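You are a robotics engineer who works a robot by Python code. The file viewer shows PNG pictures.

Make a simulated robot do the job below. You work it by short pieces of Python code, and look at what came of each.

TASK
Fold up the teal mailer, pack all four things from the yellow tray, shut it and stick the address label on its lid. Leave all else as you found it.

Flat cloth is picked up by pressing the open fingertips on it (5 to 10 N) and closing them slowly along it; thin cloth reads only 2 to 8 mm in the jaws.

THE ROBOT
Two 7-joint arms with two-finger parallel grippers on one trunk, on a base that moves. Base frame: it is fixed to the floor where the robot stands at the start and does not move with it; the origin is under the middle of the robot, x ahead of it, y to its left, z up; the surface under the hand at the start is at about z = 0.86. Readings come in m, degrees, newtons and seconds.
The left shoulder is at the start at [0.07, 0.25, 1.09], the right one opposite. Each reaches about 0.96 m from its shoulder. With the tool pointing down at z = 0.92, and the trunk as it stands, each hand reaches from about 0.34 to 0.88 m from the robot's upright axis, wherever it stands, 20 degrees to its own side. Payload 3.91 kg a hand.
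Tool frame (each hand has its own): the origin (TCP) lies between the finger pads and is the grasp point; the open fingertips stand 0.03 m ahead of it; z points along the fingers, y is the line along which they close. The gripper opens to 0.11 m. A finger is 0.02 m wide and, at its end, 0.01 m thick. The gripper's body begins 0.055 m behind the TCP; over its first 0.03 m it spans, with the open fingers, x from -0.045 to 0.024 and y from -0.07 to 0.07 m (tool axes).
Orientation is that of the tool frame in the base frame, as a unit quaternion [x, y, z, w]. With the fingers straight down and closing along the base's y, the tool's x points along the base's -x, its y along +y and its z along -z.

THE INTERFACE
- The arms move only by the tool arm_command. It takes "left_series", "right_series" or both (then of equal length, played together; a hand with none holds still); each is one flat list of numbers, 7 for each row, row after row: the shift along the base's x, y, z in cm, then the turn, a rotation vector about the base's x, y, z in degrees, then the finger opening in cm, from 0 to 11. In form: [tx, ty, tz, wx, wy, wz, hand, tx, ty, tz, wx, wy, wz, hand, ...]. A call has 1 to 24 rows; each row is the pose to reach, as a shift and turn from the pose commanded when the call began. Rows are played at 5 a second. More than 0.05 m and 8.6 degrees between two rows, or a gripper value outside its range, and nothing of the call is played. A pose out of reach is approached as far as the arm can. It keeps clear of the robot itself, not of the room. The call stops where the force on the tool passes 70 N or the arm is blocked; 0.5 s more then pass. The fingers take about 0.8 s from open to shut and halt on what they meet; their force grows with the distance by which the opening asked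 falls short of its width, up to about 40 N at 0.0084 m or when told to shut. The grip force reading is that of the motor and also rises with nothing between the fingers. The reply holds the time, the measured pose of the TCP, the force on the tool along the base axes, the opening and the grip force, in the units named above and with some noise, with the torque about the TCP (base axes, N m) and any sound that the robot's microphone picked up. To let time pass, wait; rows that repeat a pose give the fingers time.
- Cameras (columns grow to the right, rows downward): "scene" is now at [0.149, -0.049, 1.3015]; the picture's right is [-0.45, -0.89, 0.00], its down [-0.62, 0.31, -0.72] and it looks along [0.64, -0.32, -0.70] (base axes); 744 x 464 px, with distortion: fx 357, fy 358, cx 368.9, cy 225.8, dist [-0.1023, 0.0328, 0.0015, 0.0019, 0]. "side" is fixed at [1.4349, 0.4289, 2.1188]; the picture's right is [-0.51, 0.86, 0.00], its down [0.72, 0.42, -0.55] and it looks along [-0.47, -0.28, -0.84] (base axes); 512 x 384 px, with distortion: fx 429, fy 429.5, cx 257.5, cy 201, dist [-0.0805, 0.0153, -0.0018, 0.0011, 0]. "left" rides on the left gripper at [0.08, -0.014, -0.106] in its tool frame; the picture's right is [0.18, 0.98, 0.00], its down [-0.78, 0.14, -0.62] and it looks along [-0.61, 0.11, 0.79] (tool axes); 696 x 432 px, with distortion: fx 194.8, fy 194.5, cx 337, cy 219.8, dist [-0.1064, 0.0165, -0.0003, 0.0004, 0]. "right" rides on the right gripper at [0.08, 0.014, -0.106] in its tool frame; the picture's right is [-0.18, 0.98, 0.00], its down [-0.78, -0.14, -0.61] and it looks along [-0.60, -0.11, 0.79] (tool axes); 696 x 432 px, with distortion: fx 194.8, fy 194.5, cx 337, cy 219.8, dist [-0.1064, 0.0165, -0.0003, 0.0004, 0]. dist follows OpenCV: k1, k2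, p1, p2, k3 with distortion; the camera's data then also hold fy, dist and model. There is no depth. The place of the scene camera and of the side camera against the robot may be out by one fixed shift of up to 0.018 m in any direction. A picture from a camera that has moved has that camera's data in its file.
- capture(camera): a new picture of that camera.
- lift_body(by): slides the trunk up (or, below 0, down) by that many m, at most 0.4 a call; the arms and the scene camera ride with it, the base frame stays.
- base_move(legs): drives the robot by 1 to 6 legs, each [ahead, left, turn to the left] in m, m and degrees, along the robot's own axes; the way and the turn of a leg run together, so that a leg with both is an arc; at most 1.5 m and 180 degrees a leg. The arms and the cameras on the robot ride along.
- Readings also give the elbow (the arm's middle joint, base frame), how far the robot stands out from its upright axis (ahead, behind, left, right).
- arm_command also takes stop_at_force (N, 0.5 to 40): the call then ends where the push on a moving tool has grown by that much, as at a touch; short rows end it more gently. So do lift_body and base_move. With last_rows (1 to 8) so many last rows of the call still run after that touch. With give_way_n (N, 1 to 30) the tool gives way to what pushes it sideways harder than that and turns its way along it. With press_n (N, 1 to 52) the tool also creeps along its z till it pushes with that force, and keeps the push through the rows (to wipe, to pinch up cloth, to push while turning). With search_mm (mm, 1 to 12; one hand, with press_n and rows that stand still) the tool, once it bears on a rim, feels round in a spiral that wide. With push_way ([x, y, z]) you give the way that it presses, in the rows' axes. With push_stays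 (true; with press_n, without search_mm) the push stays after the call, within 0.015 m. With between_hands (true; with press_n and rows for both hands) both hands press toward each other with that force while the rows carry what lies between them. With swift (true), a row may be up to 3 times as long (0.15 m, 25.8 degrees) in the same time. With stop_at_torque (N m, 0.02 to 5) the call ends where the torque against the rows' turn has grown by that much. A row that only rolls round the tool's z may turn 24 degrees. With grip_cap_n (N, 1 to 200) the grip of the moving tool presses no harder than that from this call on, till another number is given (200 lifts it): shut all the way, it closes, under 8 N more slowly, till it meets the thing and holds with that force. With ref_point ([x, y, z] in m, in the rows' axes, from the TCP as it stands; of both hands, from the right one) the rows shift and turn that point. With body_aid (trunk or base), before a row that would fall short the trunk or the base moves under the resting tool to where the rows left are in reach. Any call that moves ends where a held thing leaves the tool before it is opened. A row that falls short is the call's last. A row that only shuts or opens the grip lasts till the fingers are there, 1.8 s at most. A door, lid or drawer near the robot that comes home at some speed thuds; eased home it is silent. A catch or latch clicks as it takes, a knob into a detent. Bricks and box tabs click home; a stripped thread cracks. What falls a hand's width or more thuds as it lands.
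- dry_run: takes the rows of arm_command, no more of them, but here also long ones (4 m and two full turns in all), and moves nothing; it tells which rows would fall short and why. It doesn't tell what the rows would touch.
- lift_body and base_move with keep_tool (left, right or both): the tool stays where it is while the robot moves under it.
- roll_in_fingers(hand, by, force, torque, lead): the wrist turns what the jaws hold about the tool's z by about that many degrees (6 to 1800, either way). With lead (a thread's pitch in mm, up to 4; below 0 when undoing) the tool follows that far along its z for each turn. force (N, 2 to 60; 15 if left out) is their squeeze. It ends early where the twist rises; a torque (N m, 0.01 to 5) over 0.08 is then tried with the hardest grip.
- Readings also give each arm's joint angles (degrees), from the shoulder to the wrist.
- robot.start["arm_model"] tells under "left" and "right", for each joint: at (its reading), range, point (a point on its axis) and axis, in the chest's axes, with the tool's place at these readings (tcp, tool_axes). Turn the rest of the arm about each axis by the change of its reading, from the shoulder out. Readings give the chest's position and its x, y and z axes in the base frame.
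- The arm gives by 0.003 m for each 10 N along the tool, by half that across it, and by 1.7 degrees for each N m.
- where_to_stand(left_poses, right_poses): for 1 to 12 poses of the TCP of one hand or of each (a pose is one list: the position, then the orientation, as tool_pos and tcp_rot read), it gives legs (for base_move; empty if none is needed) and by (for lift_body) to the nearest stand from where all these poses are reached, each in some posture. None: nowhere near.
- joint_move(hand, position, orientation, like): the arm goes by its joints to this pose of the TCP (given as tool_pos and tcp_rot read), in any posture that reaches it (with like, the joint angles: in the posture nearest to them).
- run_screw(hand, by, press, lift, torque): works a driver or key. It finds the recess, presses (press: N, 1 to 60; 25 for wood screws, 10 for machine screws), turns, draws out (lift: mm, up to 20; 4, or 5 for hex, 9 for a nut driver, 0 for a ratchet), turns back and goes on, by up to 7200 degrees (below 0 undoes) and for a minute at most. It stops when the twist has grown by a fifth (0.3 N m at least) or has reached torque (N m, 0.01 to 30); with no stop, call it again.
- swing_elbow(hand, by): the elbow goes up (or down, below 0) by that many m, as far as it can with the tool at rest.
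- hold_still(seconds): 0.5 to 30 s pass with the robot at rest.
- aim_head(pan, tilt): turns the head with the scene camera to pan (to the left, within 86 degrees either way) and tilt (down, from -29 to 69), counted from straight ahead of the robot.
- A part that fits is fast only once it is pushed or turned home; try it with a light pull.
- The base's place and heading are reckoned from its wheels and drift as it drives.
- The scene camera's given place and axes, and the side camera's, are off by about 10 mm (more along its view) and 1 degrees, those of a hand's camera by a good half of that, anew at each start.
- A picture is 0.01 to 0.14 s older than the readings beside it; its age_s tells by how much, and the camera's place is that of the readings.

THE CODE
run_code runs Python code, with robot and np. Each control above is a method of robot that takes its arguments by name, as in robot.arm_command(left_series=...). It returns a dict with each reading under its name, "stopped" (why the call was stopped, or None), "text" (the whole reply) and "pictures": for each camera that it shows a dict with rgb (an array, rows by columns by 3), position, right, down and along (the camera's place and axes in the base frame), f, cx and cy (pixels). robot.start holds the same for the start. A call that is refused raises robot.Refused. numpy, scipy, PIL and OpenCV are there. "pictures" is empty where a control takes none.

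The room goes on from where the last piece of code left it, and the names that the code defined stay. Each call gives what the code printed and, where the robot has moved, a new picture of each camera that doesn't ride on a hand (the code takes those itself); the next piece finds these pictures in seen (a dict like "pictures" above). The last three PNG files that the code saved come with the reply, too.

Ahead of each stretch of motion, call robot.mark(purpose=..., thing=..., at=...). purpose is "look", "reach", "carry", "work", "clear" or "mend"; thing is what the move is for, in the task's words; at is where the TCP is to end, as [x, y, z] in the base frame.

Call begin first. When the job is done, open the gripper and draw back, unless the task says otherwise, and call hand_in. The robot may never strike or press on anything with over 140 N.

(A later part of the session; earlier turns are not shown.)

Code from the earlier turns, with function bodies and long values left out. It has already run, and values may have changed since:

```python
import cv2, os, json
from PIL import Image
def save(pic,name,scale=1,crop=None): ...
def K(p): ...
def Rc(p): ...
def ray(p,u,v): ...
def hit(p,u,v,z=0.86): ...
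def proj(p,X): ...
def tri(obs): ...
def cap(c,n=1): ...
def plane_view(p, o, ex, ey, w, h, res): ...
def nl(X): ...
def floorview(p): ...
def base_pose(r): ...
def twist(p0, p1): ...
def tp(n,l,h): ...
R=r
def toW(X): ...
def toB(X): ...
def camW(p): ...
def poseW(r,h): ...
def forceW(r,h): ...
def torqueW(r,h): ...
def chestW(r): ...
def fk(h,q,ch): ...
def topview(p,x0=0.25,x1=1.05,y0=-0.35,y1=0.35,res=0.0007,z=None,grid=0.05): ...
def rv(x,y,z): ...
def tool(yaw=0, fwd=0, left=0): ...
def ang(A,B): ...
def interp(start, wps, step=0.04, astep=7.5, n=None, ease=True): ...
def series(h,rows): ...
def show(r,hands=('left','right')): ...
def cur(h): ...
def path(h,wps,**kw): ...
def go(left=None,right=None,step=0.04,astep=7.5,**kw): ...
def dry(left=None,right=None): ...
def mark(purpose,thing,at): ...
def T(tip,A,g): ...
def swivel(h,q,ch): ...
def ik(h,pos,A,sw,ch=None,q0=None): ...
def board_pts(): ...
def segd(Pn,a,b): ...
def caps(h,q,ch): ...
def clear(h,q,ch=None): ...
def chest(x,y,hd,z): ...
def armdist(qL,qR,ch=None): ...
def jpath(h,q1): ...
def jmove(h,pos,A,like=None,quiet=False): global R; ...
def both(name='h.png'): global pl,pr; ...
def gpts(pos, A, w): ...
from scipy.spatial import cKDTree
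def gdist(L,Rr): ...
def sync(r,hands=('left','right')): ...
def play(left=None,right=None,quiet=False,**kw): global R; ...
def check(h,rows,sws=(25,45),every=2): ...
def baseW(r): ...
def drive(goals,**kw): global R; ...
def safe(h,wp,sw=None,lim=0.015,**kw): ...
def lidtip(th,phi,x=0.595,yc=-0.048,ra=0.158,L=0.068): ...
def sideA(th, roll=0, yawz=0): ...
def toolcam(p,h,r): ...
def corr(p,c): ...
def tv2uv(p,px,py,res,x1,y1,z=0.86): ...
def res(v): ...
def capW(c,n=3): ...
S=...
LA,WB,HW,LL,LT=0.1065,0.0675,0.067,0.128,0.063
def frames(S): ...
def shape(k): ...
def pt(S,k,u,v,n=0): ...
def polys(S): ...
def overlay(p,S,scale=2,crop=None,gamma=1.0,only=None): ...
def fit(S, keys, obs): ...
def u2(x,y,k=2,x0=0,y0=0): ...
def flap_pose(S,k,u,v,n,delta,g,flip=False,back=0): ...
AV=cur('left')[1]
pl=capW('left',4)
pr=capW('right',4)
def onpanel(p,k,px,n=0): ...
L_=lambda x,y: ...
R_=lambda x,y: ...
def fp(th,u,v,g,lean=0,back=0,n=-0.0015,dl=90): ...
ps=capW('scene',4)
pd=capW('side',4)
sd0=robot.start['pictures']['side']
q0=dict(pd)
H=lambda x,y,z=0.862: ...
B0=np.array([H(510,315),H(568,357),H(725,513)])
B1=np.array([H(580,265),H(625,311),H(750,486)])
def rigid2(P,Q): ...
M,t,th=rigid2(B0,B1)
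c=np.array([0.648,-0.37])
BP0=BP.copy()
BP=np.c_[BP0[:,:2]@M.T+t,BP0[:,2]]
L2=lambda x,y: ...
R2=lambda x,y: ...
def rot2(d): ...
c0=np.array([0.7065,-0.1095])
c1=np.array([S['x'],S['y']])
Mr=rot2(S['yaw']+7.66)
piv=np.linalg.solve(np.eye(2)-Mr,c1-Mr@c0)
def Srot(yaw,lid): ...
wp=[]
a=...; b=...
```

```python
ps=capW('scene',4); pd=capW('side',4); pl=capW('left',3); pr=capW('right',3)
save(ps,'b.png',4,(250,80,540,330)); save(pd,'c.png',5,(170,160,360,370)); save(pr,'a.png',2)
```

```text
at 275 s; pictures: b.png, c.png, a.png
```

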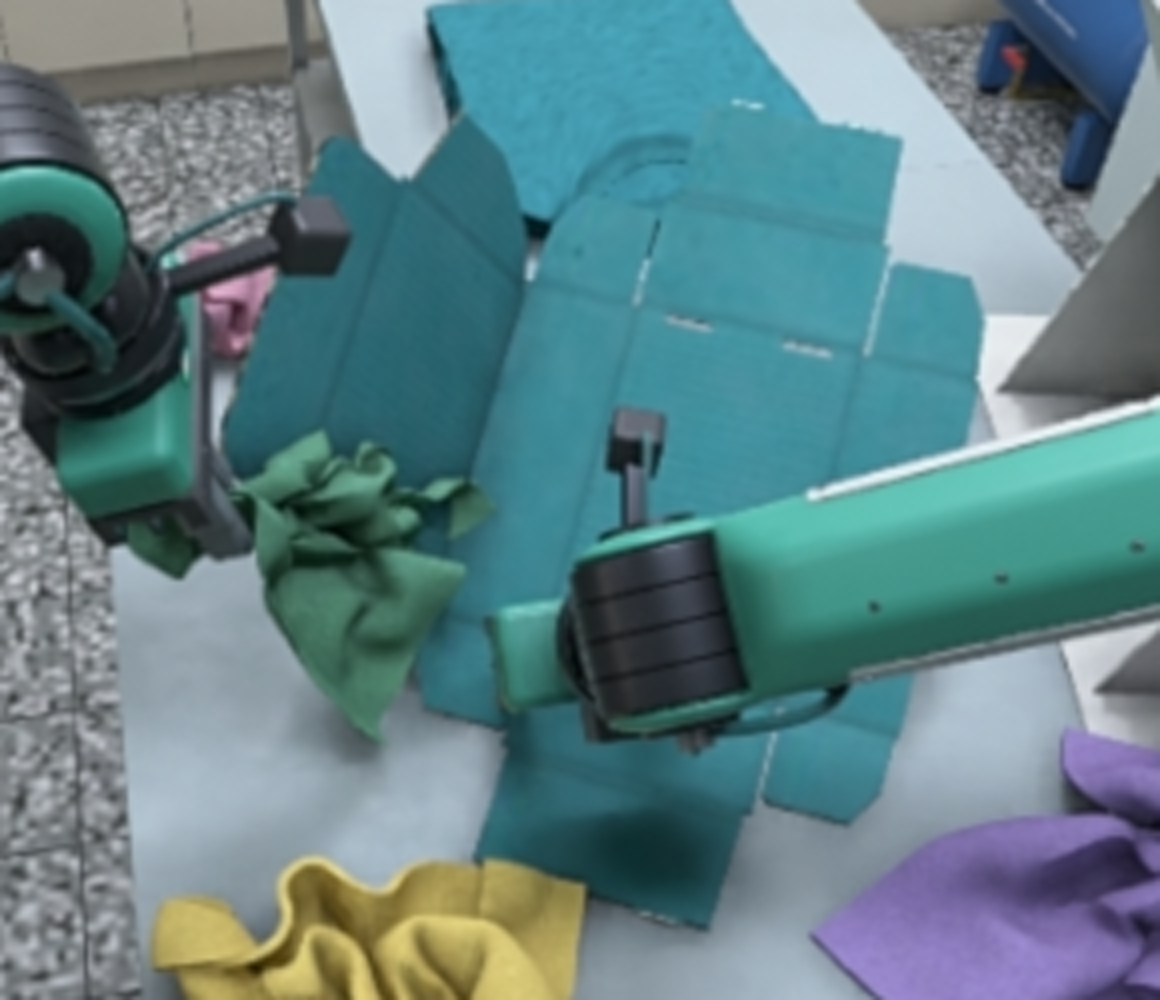

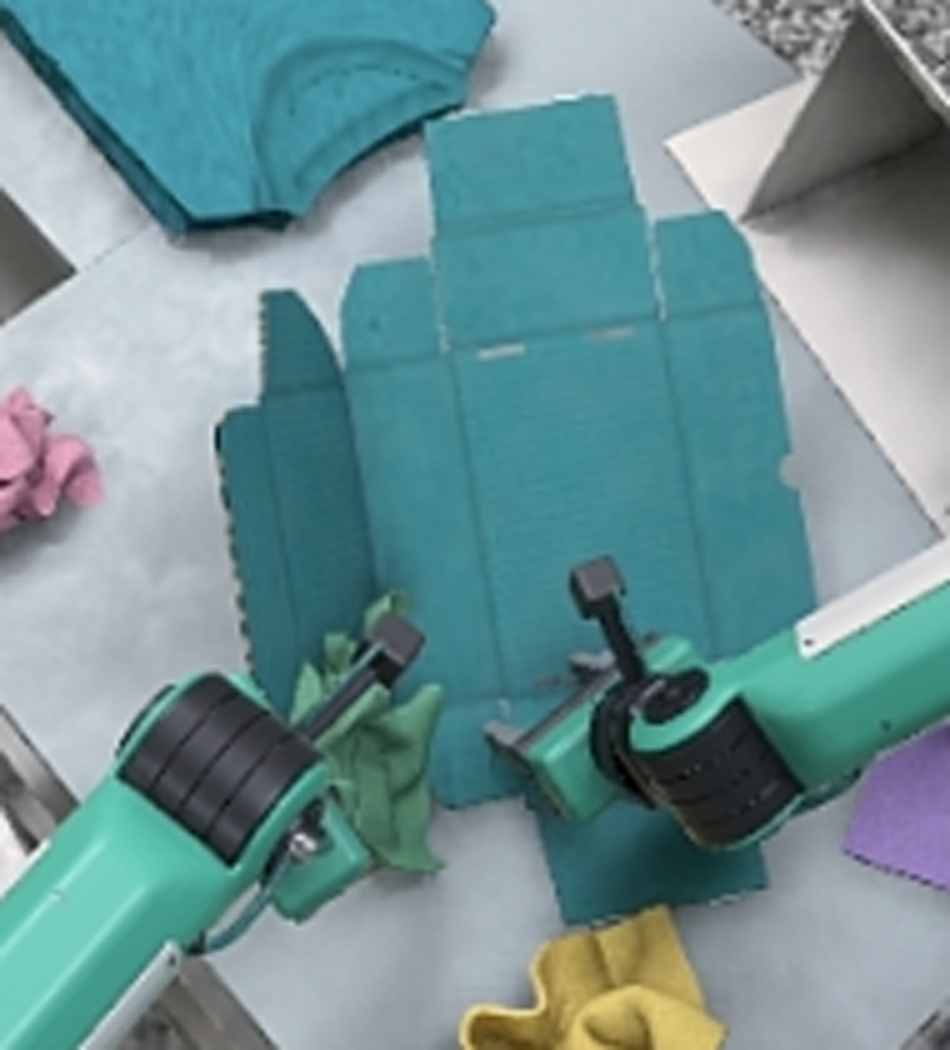

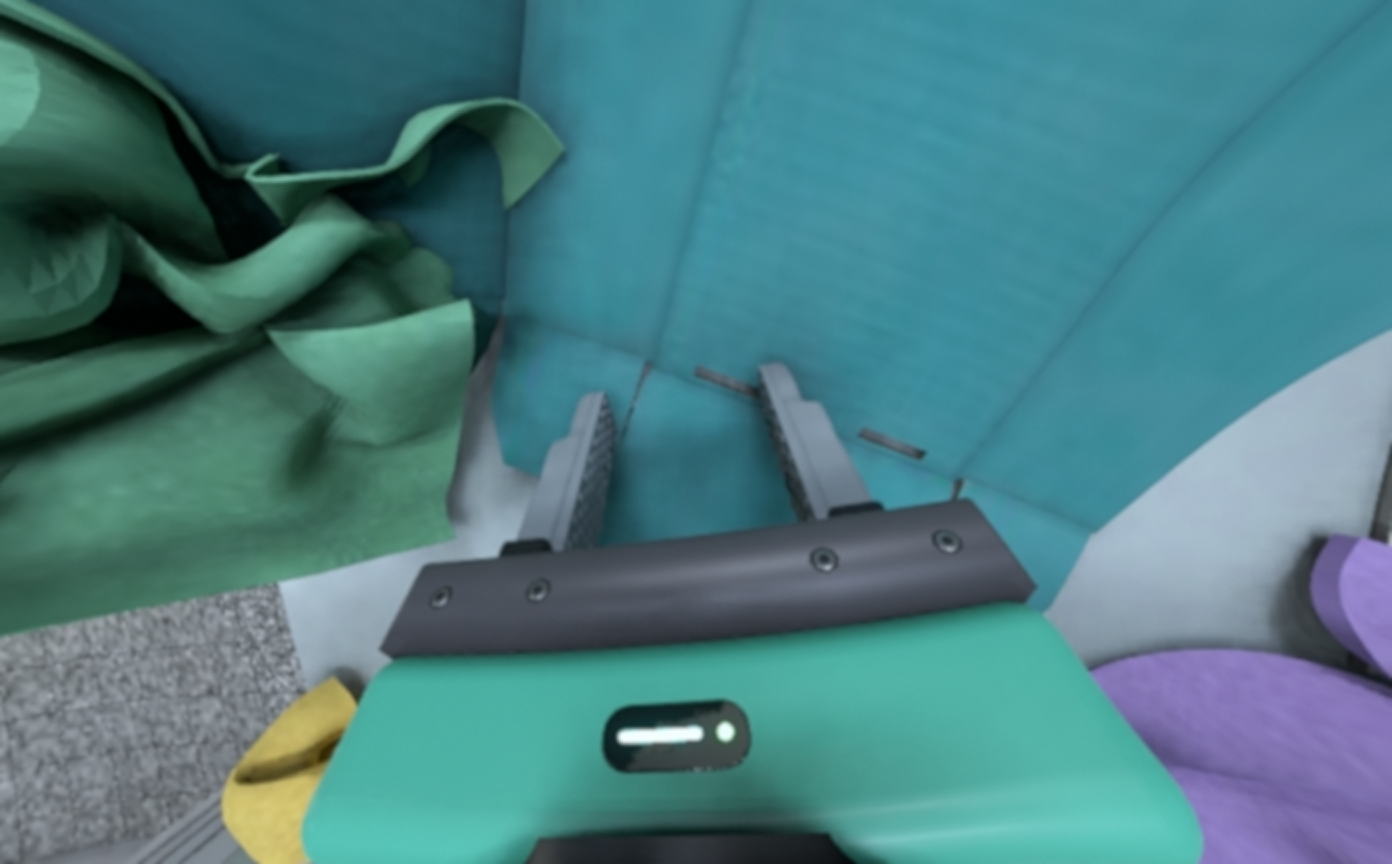

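```python
S_=lambda x,y:u2(x,y,4,250,80); R2=lambda x,y:u2(x,y,2,0,0)
S.update(x=0.69,y=-0.12,z=0.90,yaw=-22,pitch=-20,lid=50,dustN=5)
obs=[(ps,'base',LA,WB,*S_(637,305)),(ps,'base',LA,-WB,*S_(866,356)),(ps,'lid',0,0.1,*S_(525,283)),(ps,'lid',0.128,0.1,*S_(405,178)),(ps,'front',0.067,0.1045,*S_(978,378)),
     (pr,'base',-LA,WB,*R2(650,366)),(pr,'base',-LA,-WB,*R2(960,480)),(pr,'front',0.067,-0.1045,*R2(1093,535)),(pr,'lid',0,-0.1,*R2(503,302))]
fit(S,['x','y','z','yaw','pitch','roll','lid','back'],obs)
print('anchor',pt(S,'lid',0.08,-0.098),'tip',poseW(R,'left')[0]+0.03*AV[:,2], np.linalg.norm(pt(S,'lid',0.08,-0.098)-poseW(R,'left')[0]-0.03*AV[:,2]))
print('flap',pt(S,'dustN',0.057,0.07),pt(S,'dustN',0.04,0.03))
Image.fromarray(overlay(ps,S,4,(250,80,540,330))).save('a.png')
```

```text
{'x': 0.6671, 'y': -0.1331, 'z': 0.9129, 'yaw': -30.6218, 'pitch': -29.0397, 'roll': 0.3968, 'lid': 61.9524, 'back': 3.6099} res [0.1 0.9 0.6 0.8 0.1 0.4 0.1 1.6 0.3 1.3 0.3 0.3 1.5 1.1 1.  0.9 0.6 0.3]
anchor [0.6461 0.0736 0.9338] tip [0.6049 0.1292 1.0024] 0.0974583316790918
flap [0.6005 0.0907 0.899 ] [0.6211 0.0611 0.8747]
at 275 s; pictures: a.png
```

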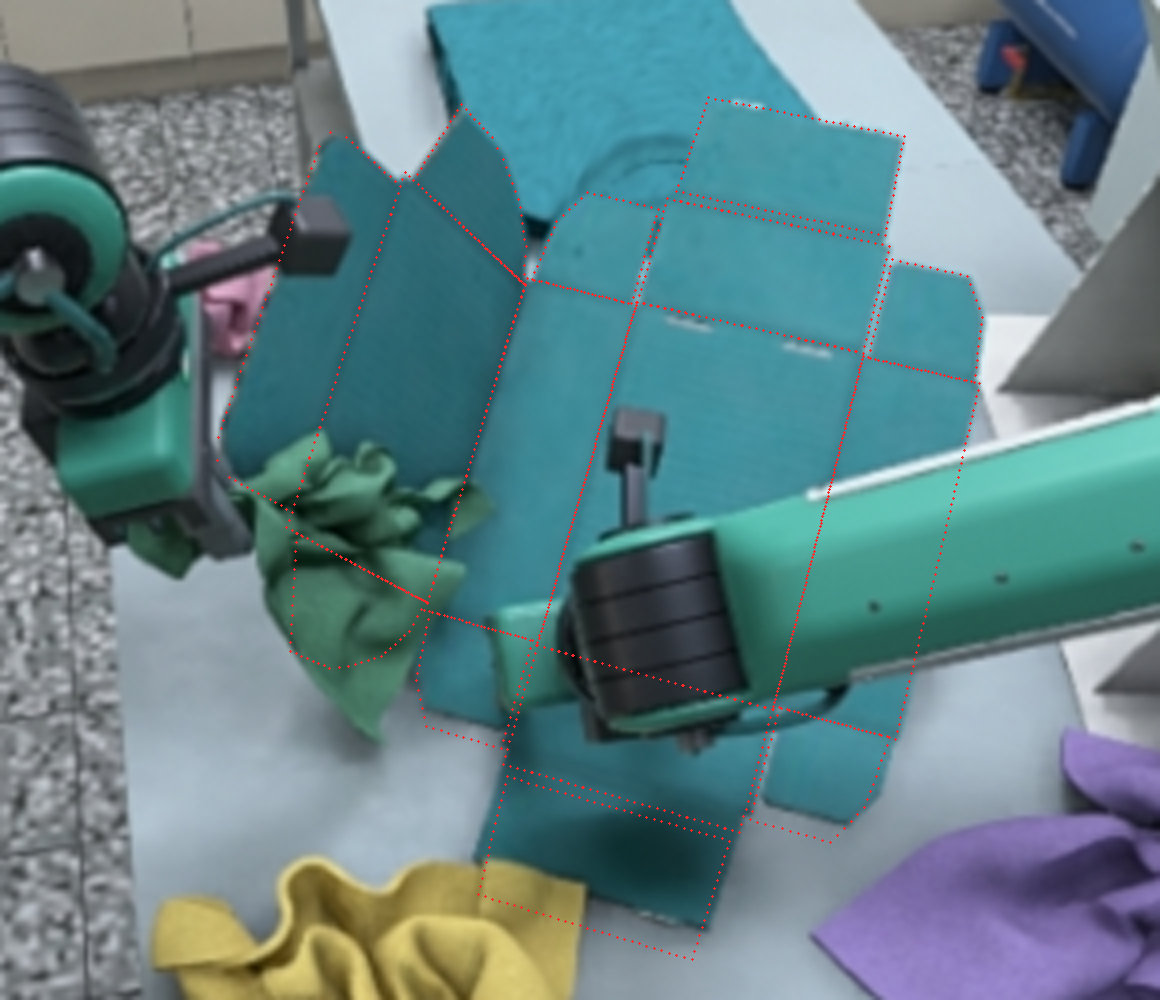

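```python
mark('mend','teal mailer',[0.54,0.12,0.99])
r=play(right=[cur('right')]*4,press_n=10,push_way=[0,0,-1],push_stays=True)
show(R,('left',))
wp=[T([0.575,0.112,0.972],AV,0),T([0.535,0.115,0.962],AV,0)]
print([gdist(w,cur('right')) for w in wp]); safe('left',wp)
r=go(left=wp,step=0.015,stop_at_force=10)
both('a.png')
```

```text
t 275.6 stopped: None
  right tcp [ 0.5876 -0.0467  0.8942] tip [ 0.6045 -0.0469  0.8694] z [ 0.56 -0.   -0.83] F [-4.5  1.7  8.4] T [0.4  0.08 0.18] w 0.0595 gf 0.9 
     elbow [ 0.34 -0.33  1.25] [81.4, 24.6, -118.8, 98.6, -145.3, 53.3, 93.6]
  >> right joints allow a turn about the tool's z of: [120.0, -290.0]
t 275.6 stopped: None
  left tcp [0.6024 0.136  1.0335] tip [0.6057 0.1283 1.0047] z [ 0.11 -0.26 -0.96] F [ 0.3 -0.  -0.4] T [ 0.06 -0.04  0.04] w 0.0035 gf 40.3 
     elbow [0.48 0.54 1.26] [80.8, 38.4, -91.8, 103.7, -102.4, 68.4, -18.6]
  >> right joints allow a turn about the tool's z of: [120.0, -290.0]
[0.06, 0.056]
safe left clear 0.158 ik trouble False q [  76.   38.  -95.  111. -109.   66.  -10.]
t 279.8 stopped: None
  left tcp [0.5353 0.1206 0.9897] tip [0.5379 0.1125 0.9609] z [ 0.09 -0.27 -0.96] F [ 2.2 -0.3  1.1] T [-0.03 -0.15  0.14] w 0.0039 gf 39.9 
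     elbow [0.48 0.54 1.23] [76.0, 37.5, -94.0, 111.2, -109.7, 66.6, -9.8]
  >> left joints allow a turn about the tool's z of: [160.0, -190.0]
at 280 s; pictures: scene, side, a.png
```

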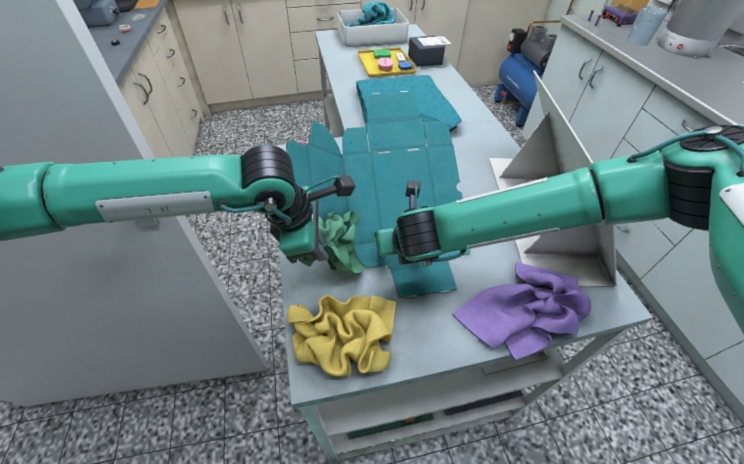

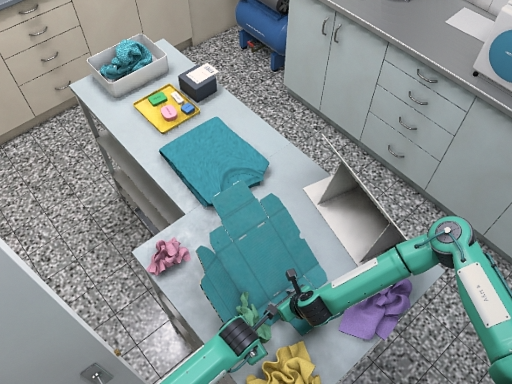

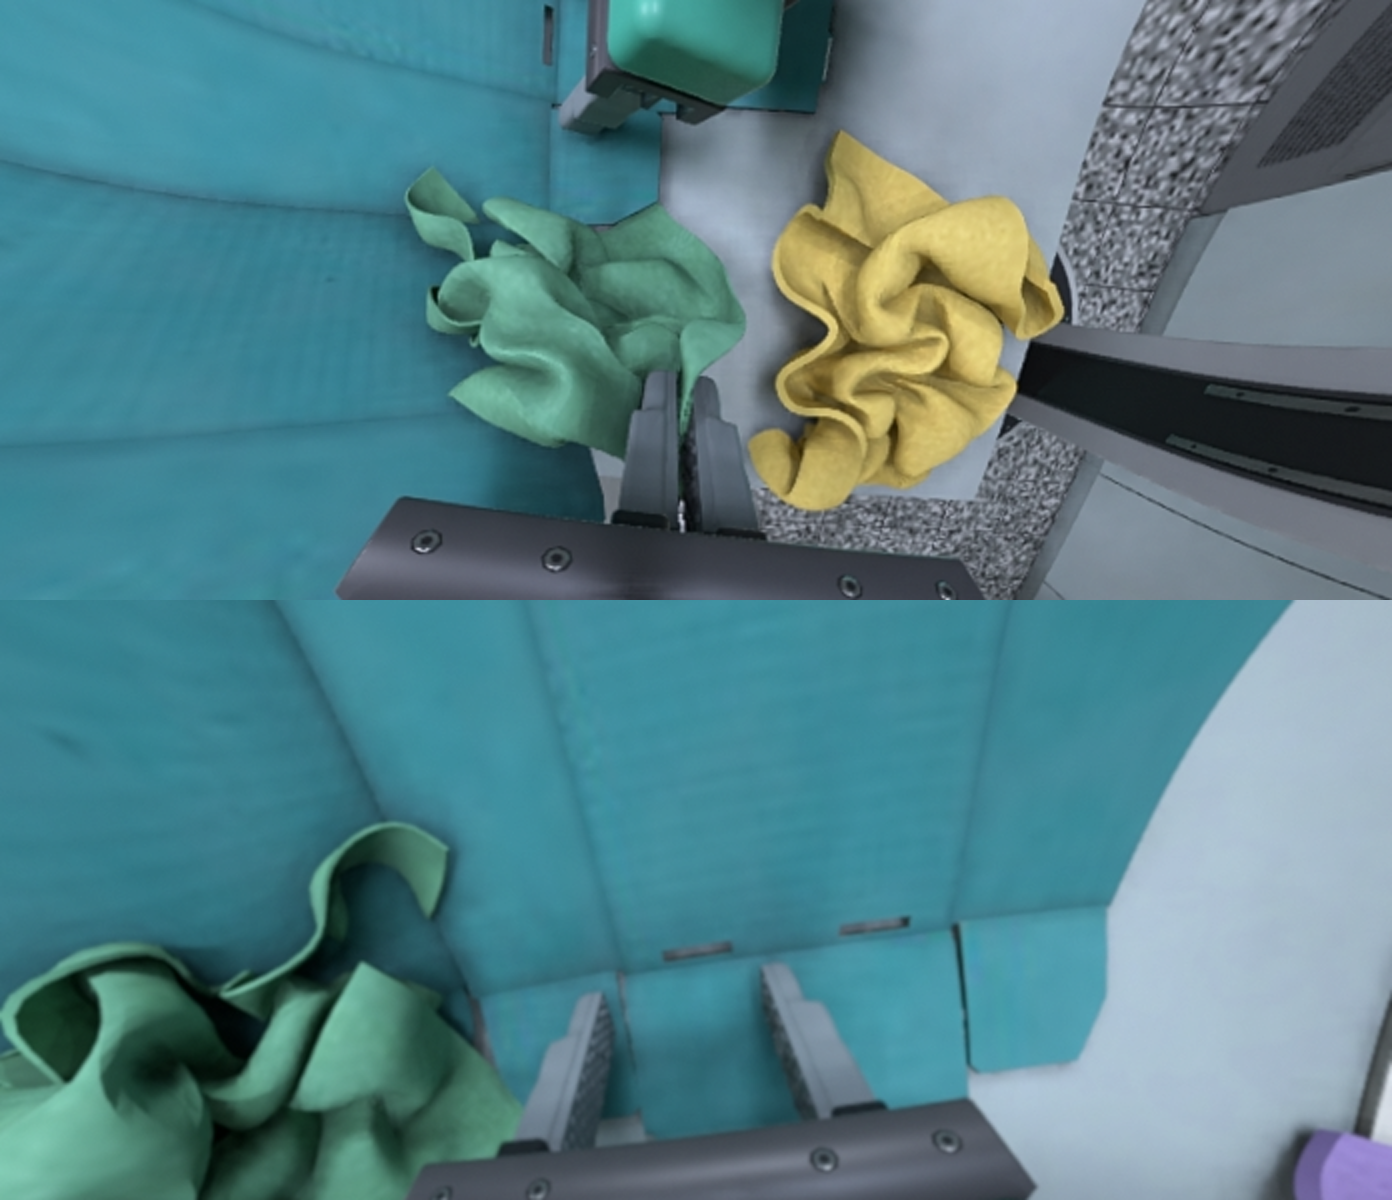

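```python
ps=capW('scene',4); pd=capW('side',4); pl=capW('left',3); pr=capW('right',3)
save(ps,'b.png',4,(250,70,540,320)); save(pl,'c.png',2)
```

```text
at 280 s; pictures: b.png, c.png
```

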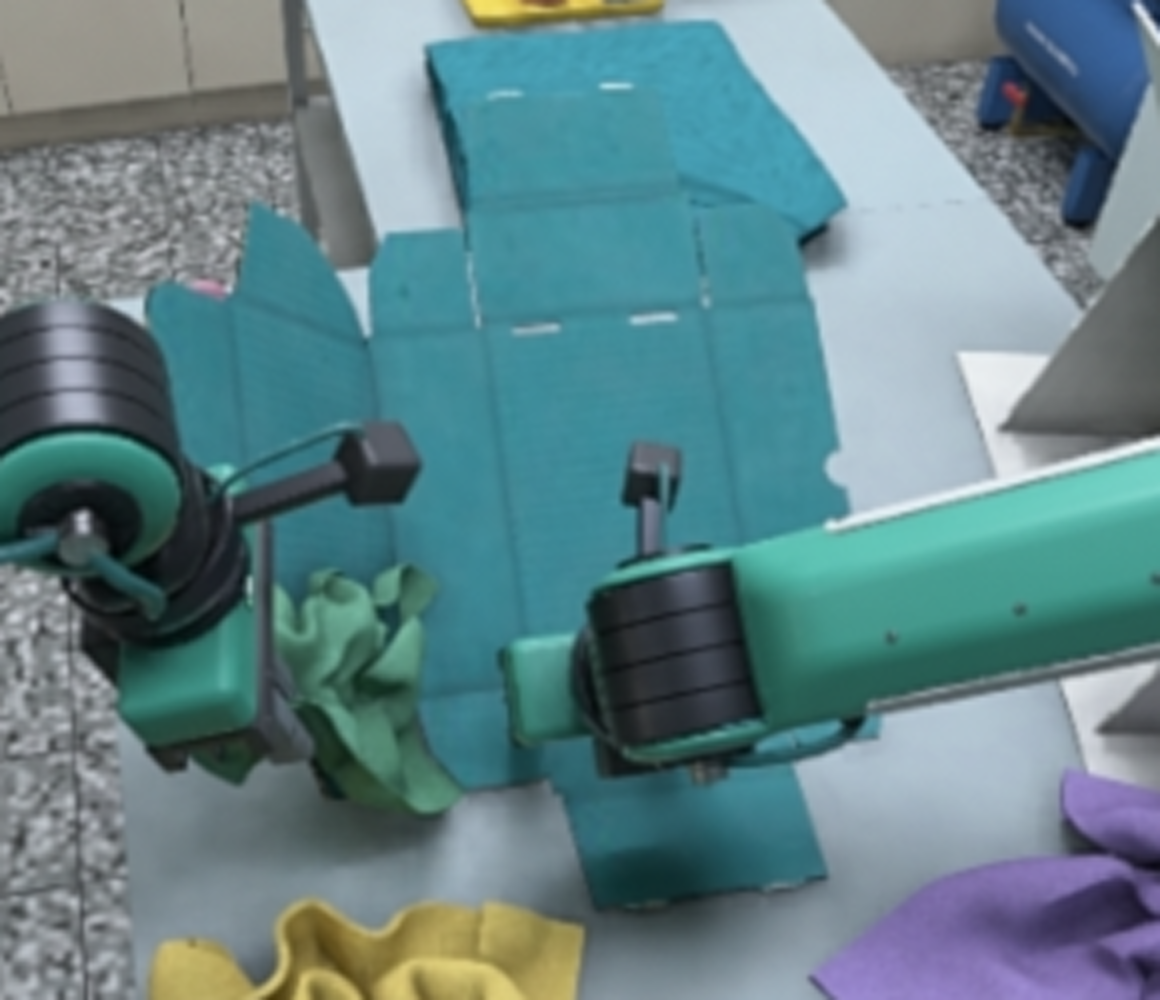

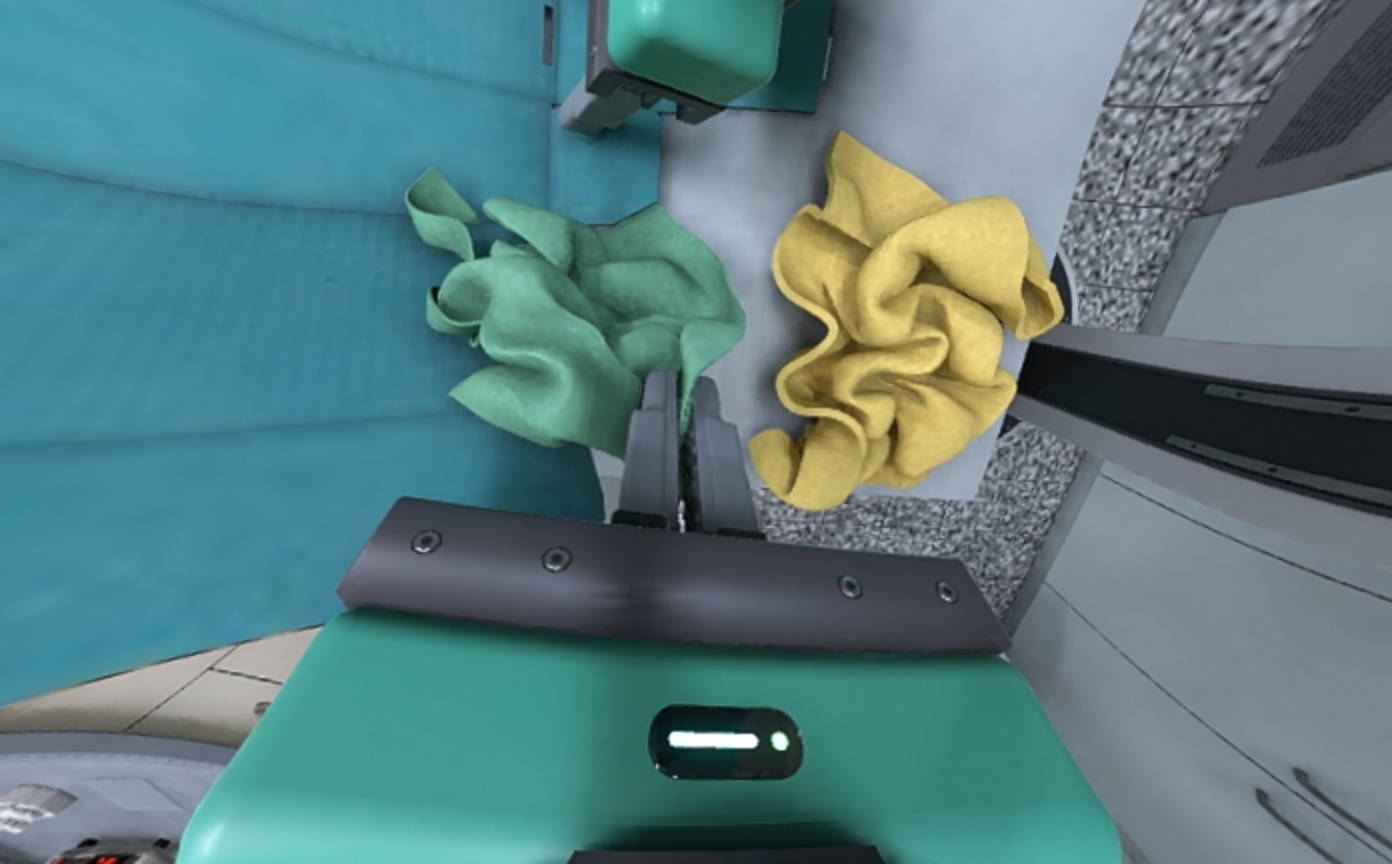

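```python
S_=lambda x,y:u2(x,y,4,250,70); R2=lambda x,y:u2(x,y-600,2,0,0); L2=lambda x,y:u2(x,y,2,0,0)
S.update(yaw=-5,lid=30,x=0.7,y=-0.09)
obs=[(ps,'base',LA,WB,*S_(480,326)),(ps,'base',LA,-WB,*S_(707,307)),(ps,'lid',0,0.1,*S_(368,342)),(ps,'lid',0.128,0.1,*S_(228,294)),(ps,'front',0.067,0.1045,*S_(808,298)),
     (pr,'base',-LA,WB,*R2(621,972)),(pr,'base',-LA,-WB,*R2(955,924)),(pr,'front',0.067,-0.1045,*R2(1108,906)),(pr,'lid',0,-0.1,*R2(470,995)),(pl,'base',-LA,WB,*L2(553,105))]
fit(S,['x','y','z','yaw','pitch','roll','lid','back'],obs)
tip=poseW(R,'left')[0]+0.03*AV[:,2]
print('anchor',pt(S,'lid',0.08,-0.098),'tip',tip, np.linalg.norm(pt(S,'lid',0.08,-0.098)-tip))
print('flap',pt(S,'dustN',0.057,0.07),pt(S,'dustN',0.04,0.03),'tuck',pt(S,'tuck',0.06,-0.085),pt(S,'tuck',0.06,0))
def bpts(S,only=None,res=0.006):
    from matplotlib.path import Path
def bpts(S,only=None,res=0.006):
    out=[]
    for k,f in frames(S).items():
        if only and k not in only: continue
        P=np.array(shape(k),np.float32); lo,hi=P.min(0),P.max(0)
        for u in np.linspace(lo[0],hi[0],max(2,int((hi[0]-lo[0])/res)+1)):
            for v in np.linspace(lo[1],hi[1],max(2,int((hi[1]-lo[1])/res)+1)):
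                if cv2.pointPolygonTest(P*1000,(float(u*1000),float(v*1000)),True)>-0.3: out.append(f[0]+u*f[1]+v*f[2])
    return np.array(out)
def bdist(S,pose,only=None):
    B=bpts(S,only); d,i=cKDTree(B).query(gpts(*pose)); j=d.argmin(); return round(float(d[j]),3),B[i[j]].round(3)
print(bdist(S,cur('left')))
Image.fromarray(np.vstack([overlay(ps,S,4,(250,70,598,320)),overlay(pl,S,2,(0,0,696,400))])).save('a.png')
```

```text
{'x': 0.7065, 'y': -0.0952, 'z': 0.9181, 'yaw': -2.7379, 'pitch': -33.6818, 'roll': -0.2948, 'lid': 48.4727, 'back': 7.6278} res [0.2 0.  0.8 0.6 0.2 0.3 0.3 0.8 1.1 0.  1.6 0.5 1.4 1.4 0.5 1.1 0.5 0.5
 0.2 0.1]
anchor [0.5922 0.0892 0.9255] tip [0.5379 0.1124 0.961 ] 0.06882786983937511
flap [0.5459 0.0816 0.8884] [0.5778 0.0588 0.8696] tuck [0.5563 0.1517 1.007 ] [0.627  0.1484 1.0542]
(0.007, array([0.605, 0.151, 1.043]))
at 280 s; pictures: a.png
```

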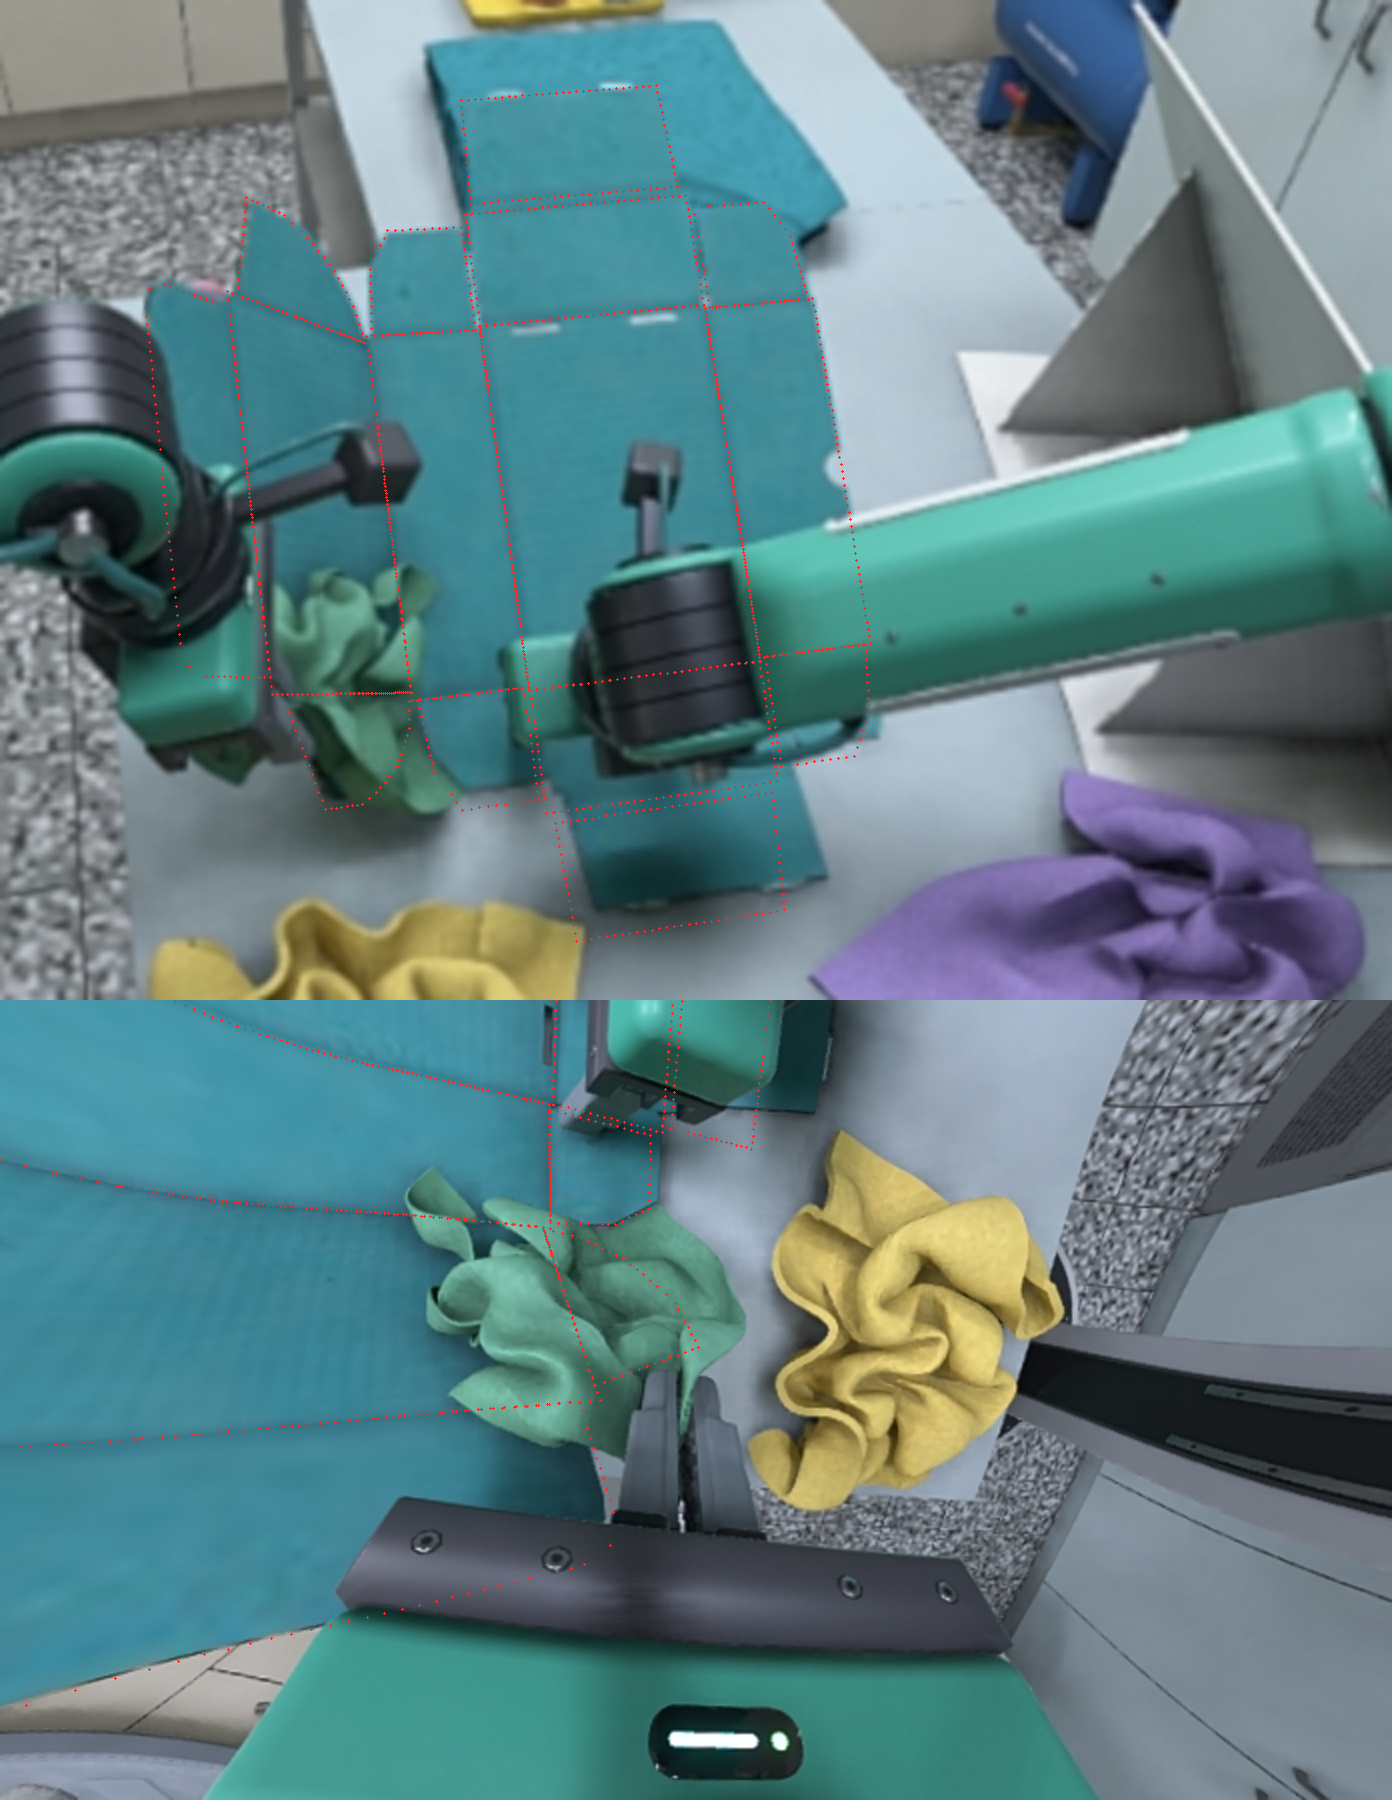

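```python
S['sideN']=S['eBN']=S['eFN']=33; S['dustN']=5
def FP(th,g,back=0,u=0.026,v=0.082,dl=18):
    Q=dict(S); Q['dustN']=th
    return flap_pose(Q,'dustN',u,v,-0.0015,dl,g,flip=True,back=back),Q
q=np.array(R['left_joint angles']); sw=swivel('left',q,chestW(R)); print(sw)
for th,g,b in ((5,0.04,0.07),(5,0.04,0),(-25,0,0),(-55,0,0),(-85,0,0),(-100,0,0)):
    w,Q=FP(th,g,b); q,e=ik('left',w[0],w[1],sw,q0=q)
    print(th,w[0].round(3),w[1][:,2].round(2),w[1][:,0].round(2),'minz',gpts(*w)[:,2].min().round(3),'gd',gdist(w,cur('right')),q.round(0),round(e,3),clear('left',q)[1],bdist(Q,w,['lid','tuck']),'flap z',bpts(Q,['dustN'])[:,2].min().round(3))
```

```text
-1.4168983375303905
5 [0.5   0.145 0.961] [ 0.68 -0.54 -0.5 ] [0.68 0.21 0.7 ] minz 0.92 gd 0.071 [ -10.    6.  -15.  126. -164.   56.   24.] 0.729 0.29 (0.048, array([0.57 , 0.117, 0.957])) flap z 0.869
5 [0.547 0.107 0.927] [ 0.68 -0.54 -0.5 ] [0.68 0.21 0.7 ] minz 0.886 gd 0.036 [  -4.    2.  -16.  114. -164.   51.   22.] 0.857 0.281 (0.024, array([0.588, 0.092, 0.928])) flap z 0.869
-25 [0.557 0.121 0.92 ] [ 0.6  -0.67 -0.44] [ 0.44 -0.18  0.88] minz 0.892 gd 0.068 [  12.   32.  -42.  112. -164.   35.   30.] 0.172 0.247 (0.016, array([0.588, 0.092, 0.928])) flap z 0.865
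-55 [0.572 0.132 0.921] [ 0.47 -0.77 -0.44] [ 0.05 -0.47  0.88] minz 0.892 gd 0.078 [  36.   46.  -71.  108. -164.   20.   25.] 0.032 0.215 (0.016, array([0.588, 0.092, 0.928])) flap z 0.865
-85 [0.588 0.136 0.928] [ 0.33 -0.81 -0.5 ] [-0.4  -0.59  0.7 ] minz 0.888 gd 0.088 [  55.   49.  -89.  104. -137.   12.  -18.] 0.0 0.183 (0.016, array([0.588, 0.092, 0.928])) flap z 0.869
-100 [0.596 0.135 0.934] [ 0.26 -0.8  -0.54] [-0.6  -0.57  0.56] minz 0.894 gd 0.086 [  57.   48.  -89.  102. -111.   16.  -55.] 0.0 0.168 (0.012, array([0.603, 0.092, 0.938])) flap z 0.87
at 280 s; pictures: none, as the robot has not moved
```

```python
AP=tool(177,15,0)
wp=[T([0.60,-0.047,0.90],tool(177,22,0),0.08),T([0.635,-0.045,0.895],AP,0.10),T([0.64,-0.045,0.868],AP,0.10)]
print([gdist(cur('left'),w) for w in wp]); safe('right',wp)
mark('work','teal mailer',wp[-1][0])
go(right=wp,step=0.02,quiet=True)
r=play(right=[cur('right')]*4,press_n=30,push_way=[0,0,-1],push_stays=True)
show(R,('left',))
ps=capW('scene',4); both('a.png'); save(ps,'b.png',4,(250,90,540,340))
```

```text
[0.052, 0.047, 0.047]
safe right clear 0.033 ik trouble False q [  83.   18. -115.   80. -107.   54.   63.]
t 282.6 stopped: None
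  right tcp [ 0.6315 -0.0465  0.8948] tip [ 0.6393 -0.0469  0.8658] z [ 0.26 -0.01 -0.97] F [-5.  -1.8 26.7] T [-0.14  0.18  0.02] w 0.1002 gf 1.7 
     elbow [ 0.37 -0.29  1.26] [83.5, 17.3, -116.6, 80.0, -107.0, 53.2, 64.2]
  >> right joints allow a turn about the tool's z of: [140.0, -240.0]
t 282.6 stopped: None
  left tcp [0.5344 0.1217 0.9899] tip [0.5368 0.1137 0.9611] z [ 0.08 -0.27 -0.96] F [-0.1 -0.6 -0.7] T [0.05 0.01 0.03] w 0.0034 gf 40.2 
     elbow [0.48 0.54 1.23] [75.7, 37.4, -94.1, 110.7, -109.4, 66.4, -10.4]
  >> right joints allow a turn about the tool's z of: [140.0, -240.0]
at 283 s; pictures: scene, side, a.png, b.png
```

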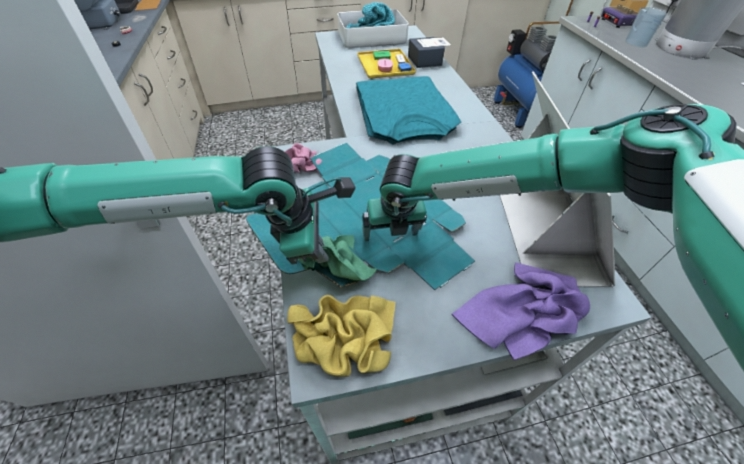

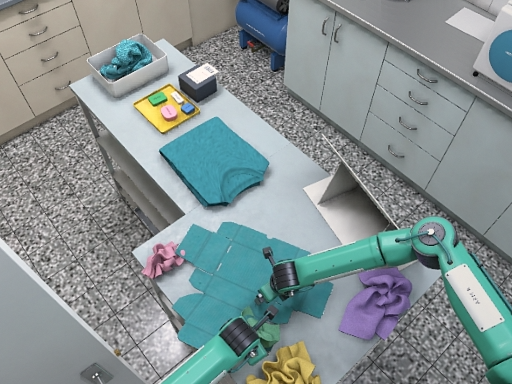

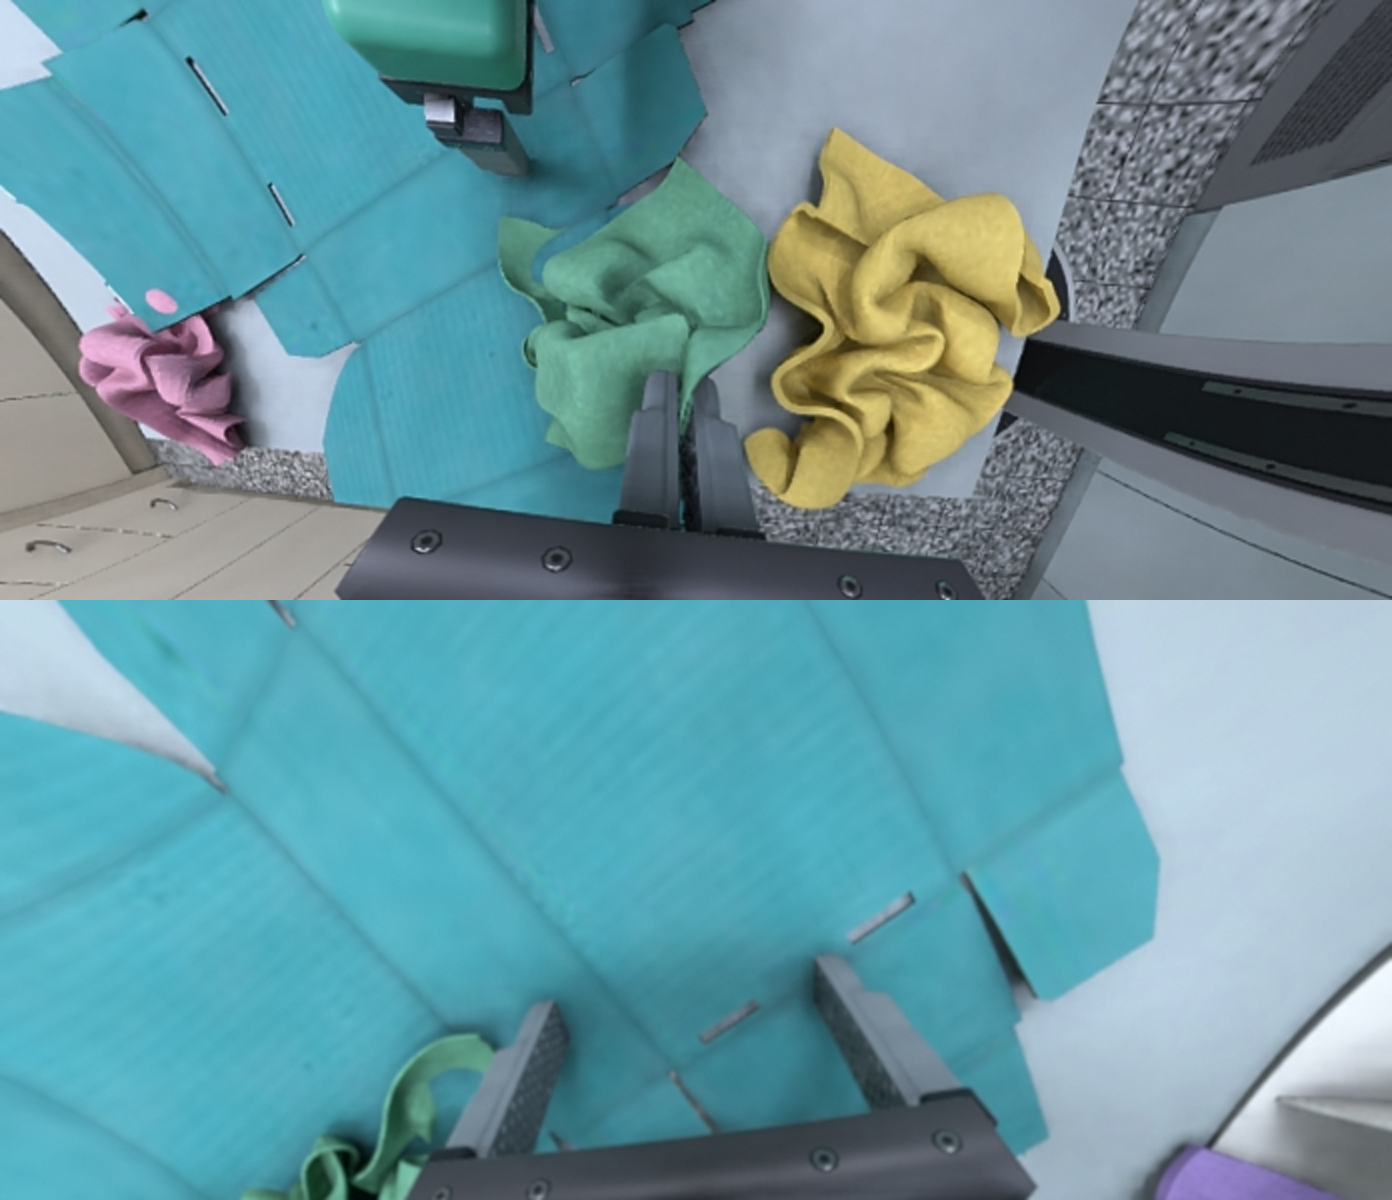

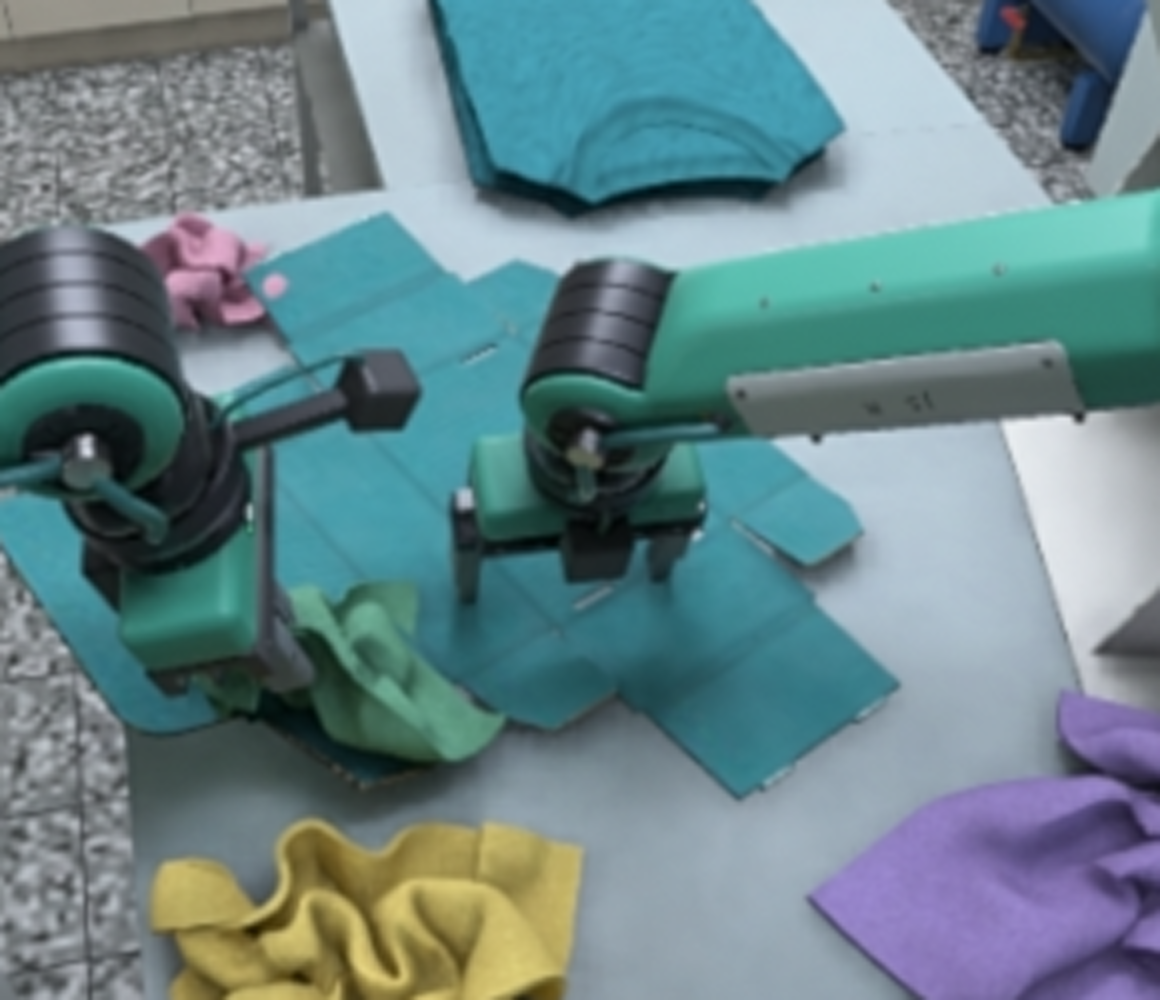

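```python
S_=lambda x,y:u2(x,y,4,250,90)
S.update(yaw=28,lid=15,x=0.71,y=-0.01,z=0.861,pitch=0,roll=0,back=0,sideN=5,eBN=10,eFN=10,dustN=10)
obs=[(ps,'base',LA,-WB,*S_(510,328)),(ps,'base',-LA,WB,*S_(562,632)),(ps,'innN',0.066,0.06,*S_(740,798)),(ps,'innN',0.066,-0.06,*S_(899,685)),(ps,'innF',0.066,-0.06,*S_(387,213)),(ps,'eFN',0.063,0.047,*S_(862,535)),
     (pr,'base',-LA,WB,*R2(672,1072)),(pr,'base',-LA,-WB,*R2(963,874)),(pr,'front',0.067,-0.1045,*R2(1123,765)),(pr,'lid',0,0.1,*R2(226,792)),(pl,'base',LA,WB,*L2(303,256)),(ps,'tuck',0.059,-0.087,*S_(140,728)),(ps,'dustN',0.057,0.103,*S_(362,787)),(ps,'eBN',0.063,0.047,*S_(553,730))]
fit(S,['x','y','yaw','lid','sideN','eFN','eBN','dustN'],obs)
tip=poseW(R,'left')[0]+0.03*AV[:,2]
print('anchor',pt(S,'lid',0.08,-0.098),'tip',tip, np.linalg.norm(pt(S,'lid',0.08,-0.098)-tip))
Image.fromarray(np.vstack([overlay(ps,S,4,(220,120,568,320)),overlay(pl,S,2,(0,0,696,300))])).save('a.png')
pl=capW('left',4); save(pl,'b.png',7,(20,110,160,245))
pd=capW('side',4); Image.fromarray(np.hstack([topview(q0,0.3,1.1,-0.55,0.3,res=0.0012),topview(pd,0.3,1.1,-0.55,0.3,res=0.0012)])).save('c.png')
```

```text
{'x': 0.7301, 'y': -0.0505, 'yaw': 24.8367, 'lid': 27.7658, 'sideN': 0.3159, 'eFN': 10.0929, 'eBN': 13.105, 'dustN': 4.687} res [0.1 0.4 2.3 0.7 0.7 0.1 0.7 0.6 1.  4.4 0.3 0.  1.1 1.8 0.  3.2 2.1 1.7
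 2.3 1.8 1.6 0.9 0.2 0.  1.2 0.5 0.6 0.1]
anchor [0.5549 0.0947 0.8983] tip [0.5369 0.1134 0.9612] 0.06806350674907409
at 283 s; pictures: a.png, b.png, c.png
```

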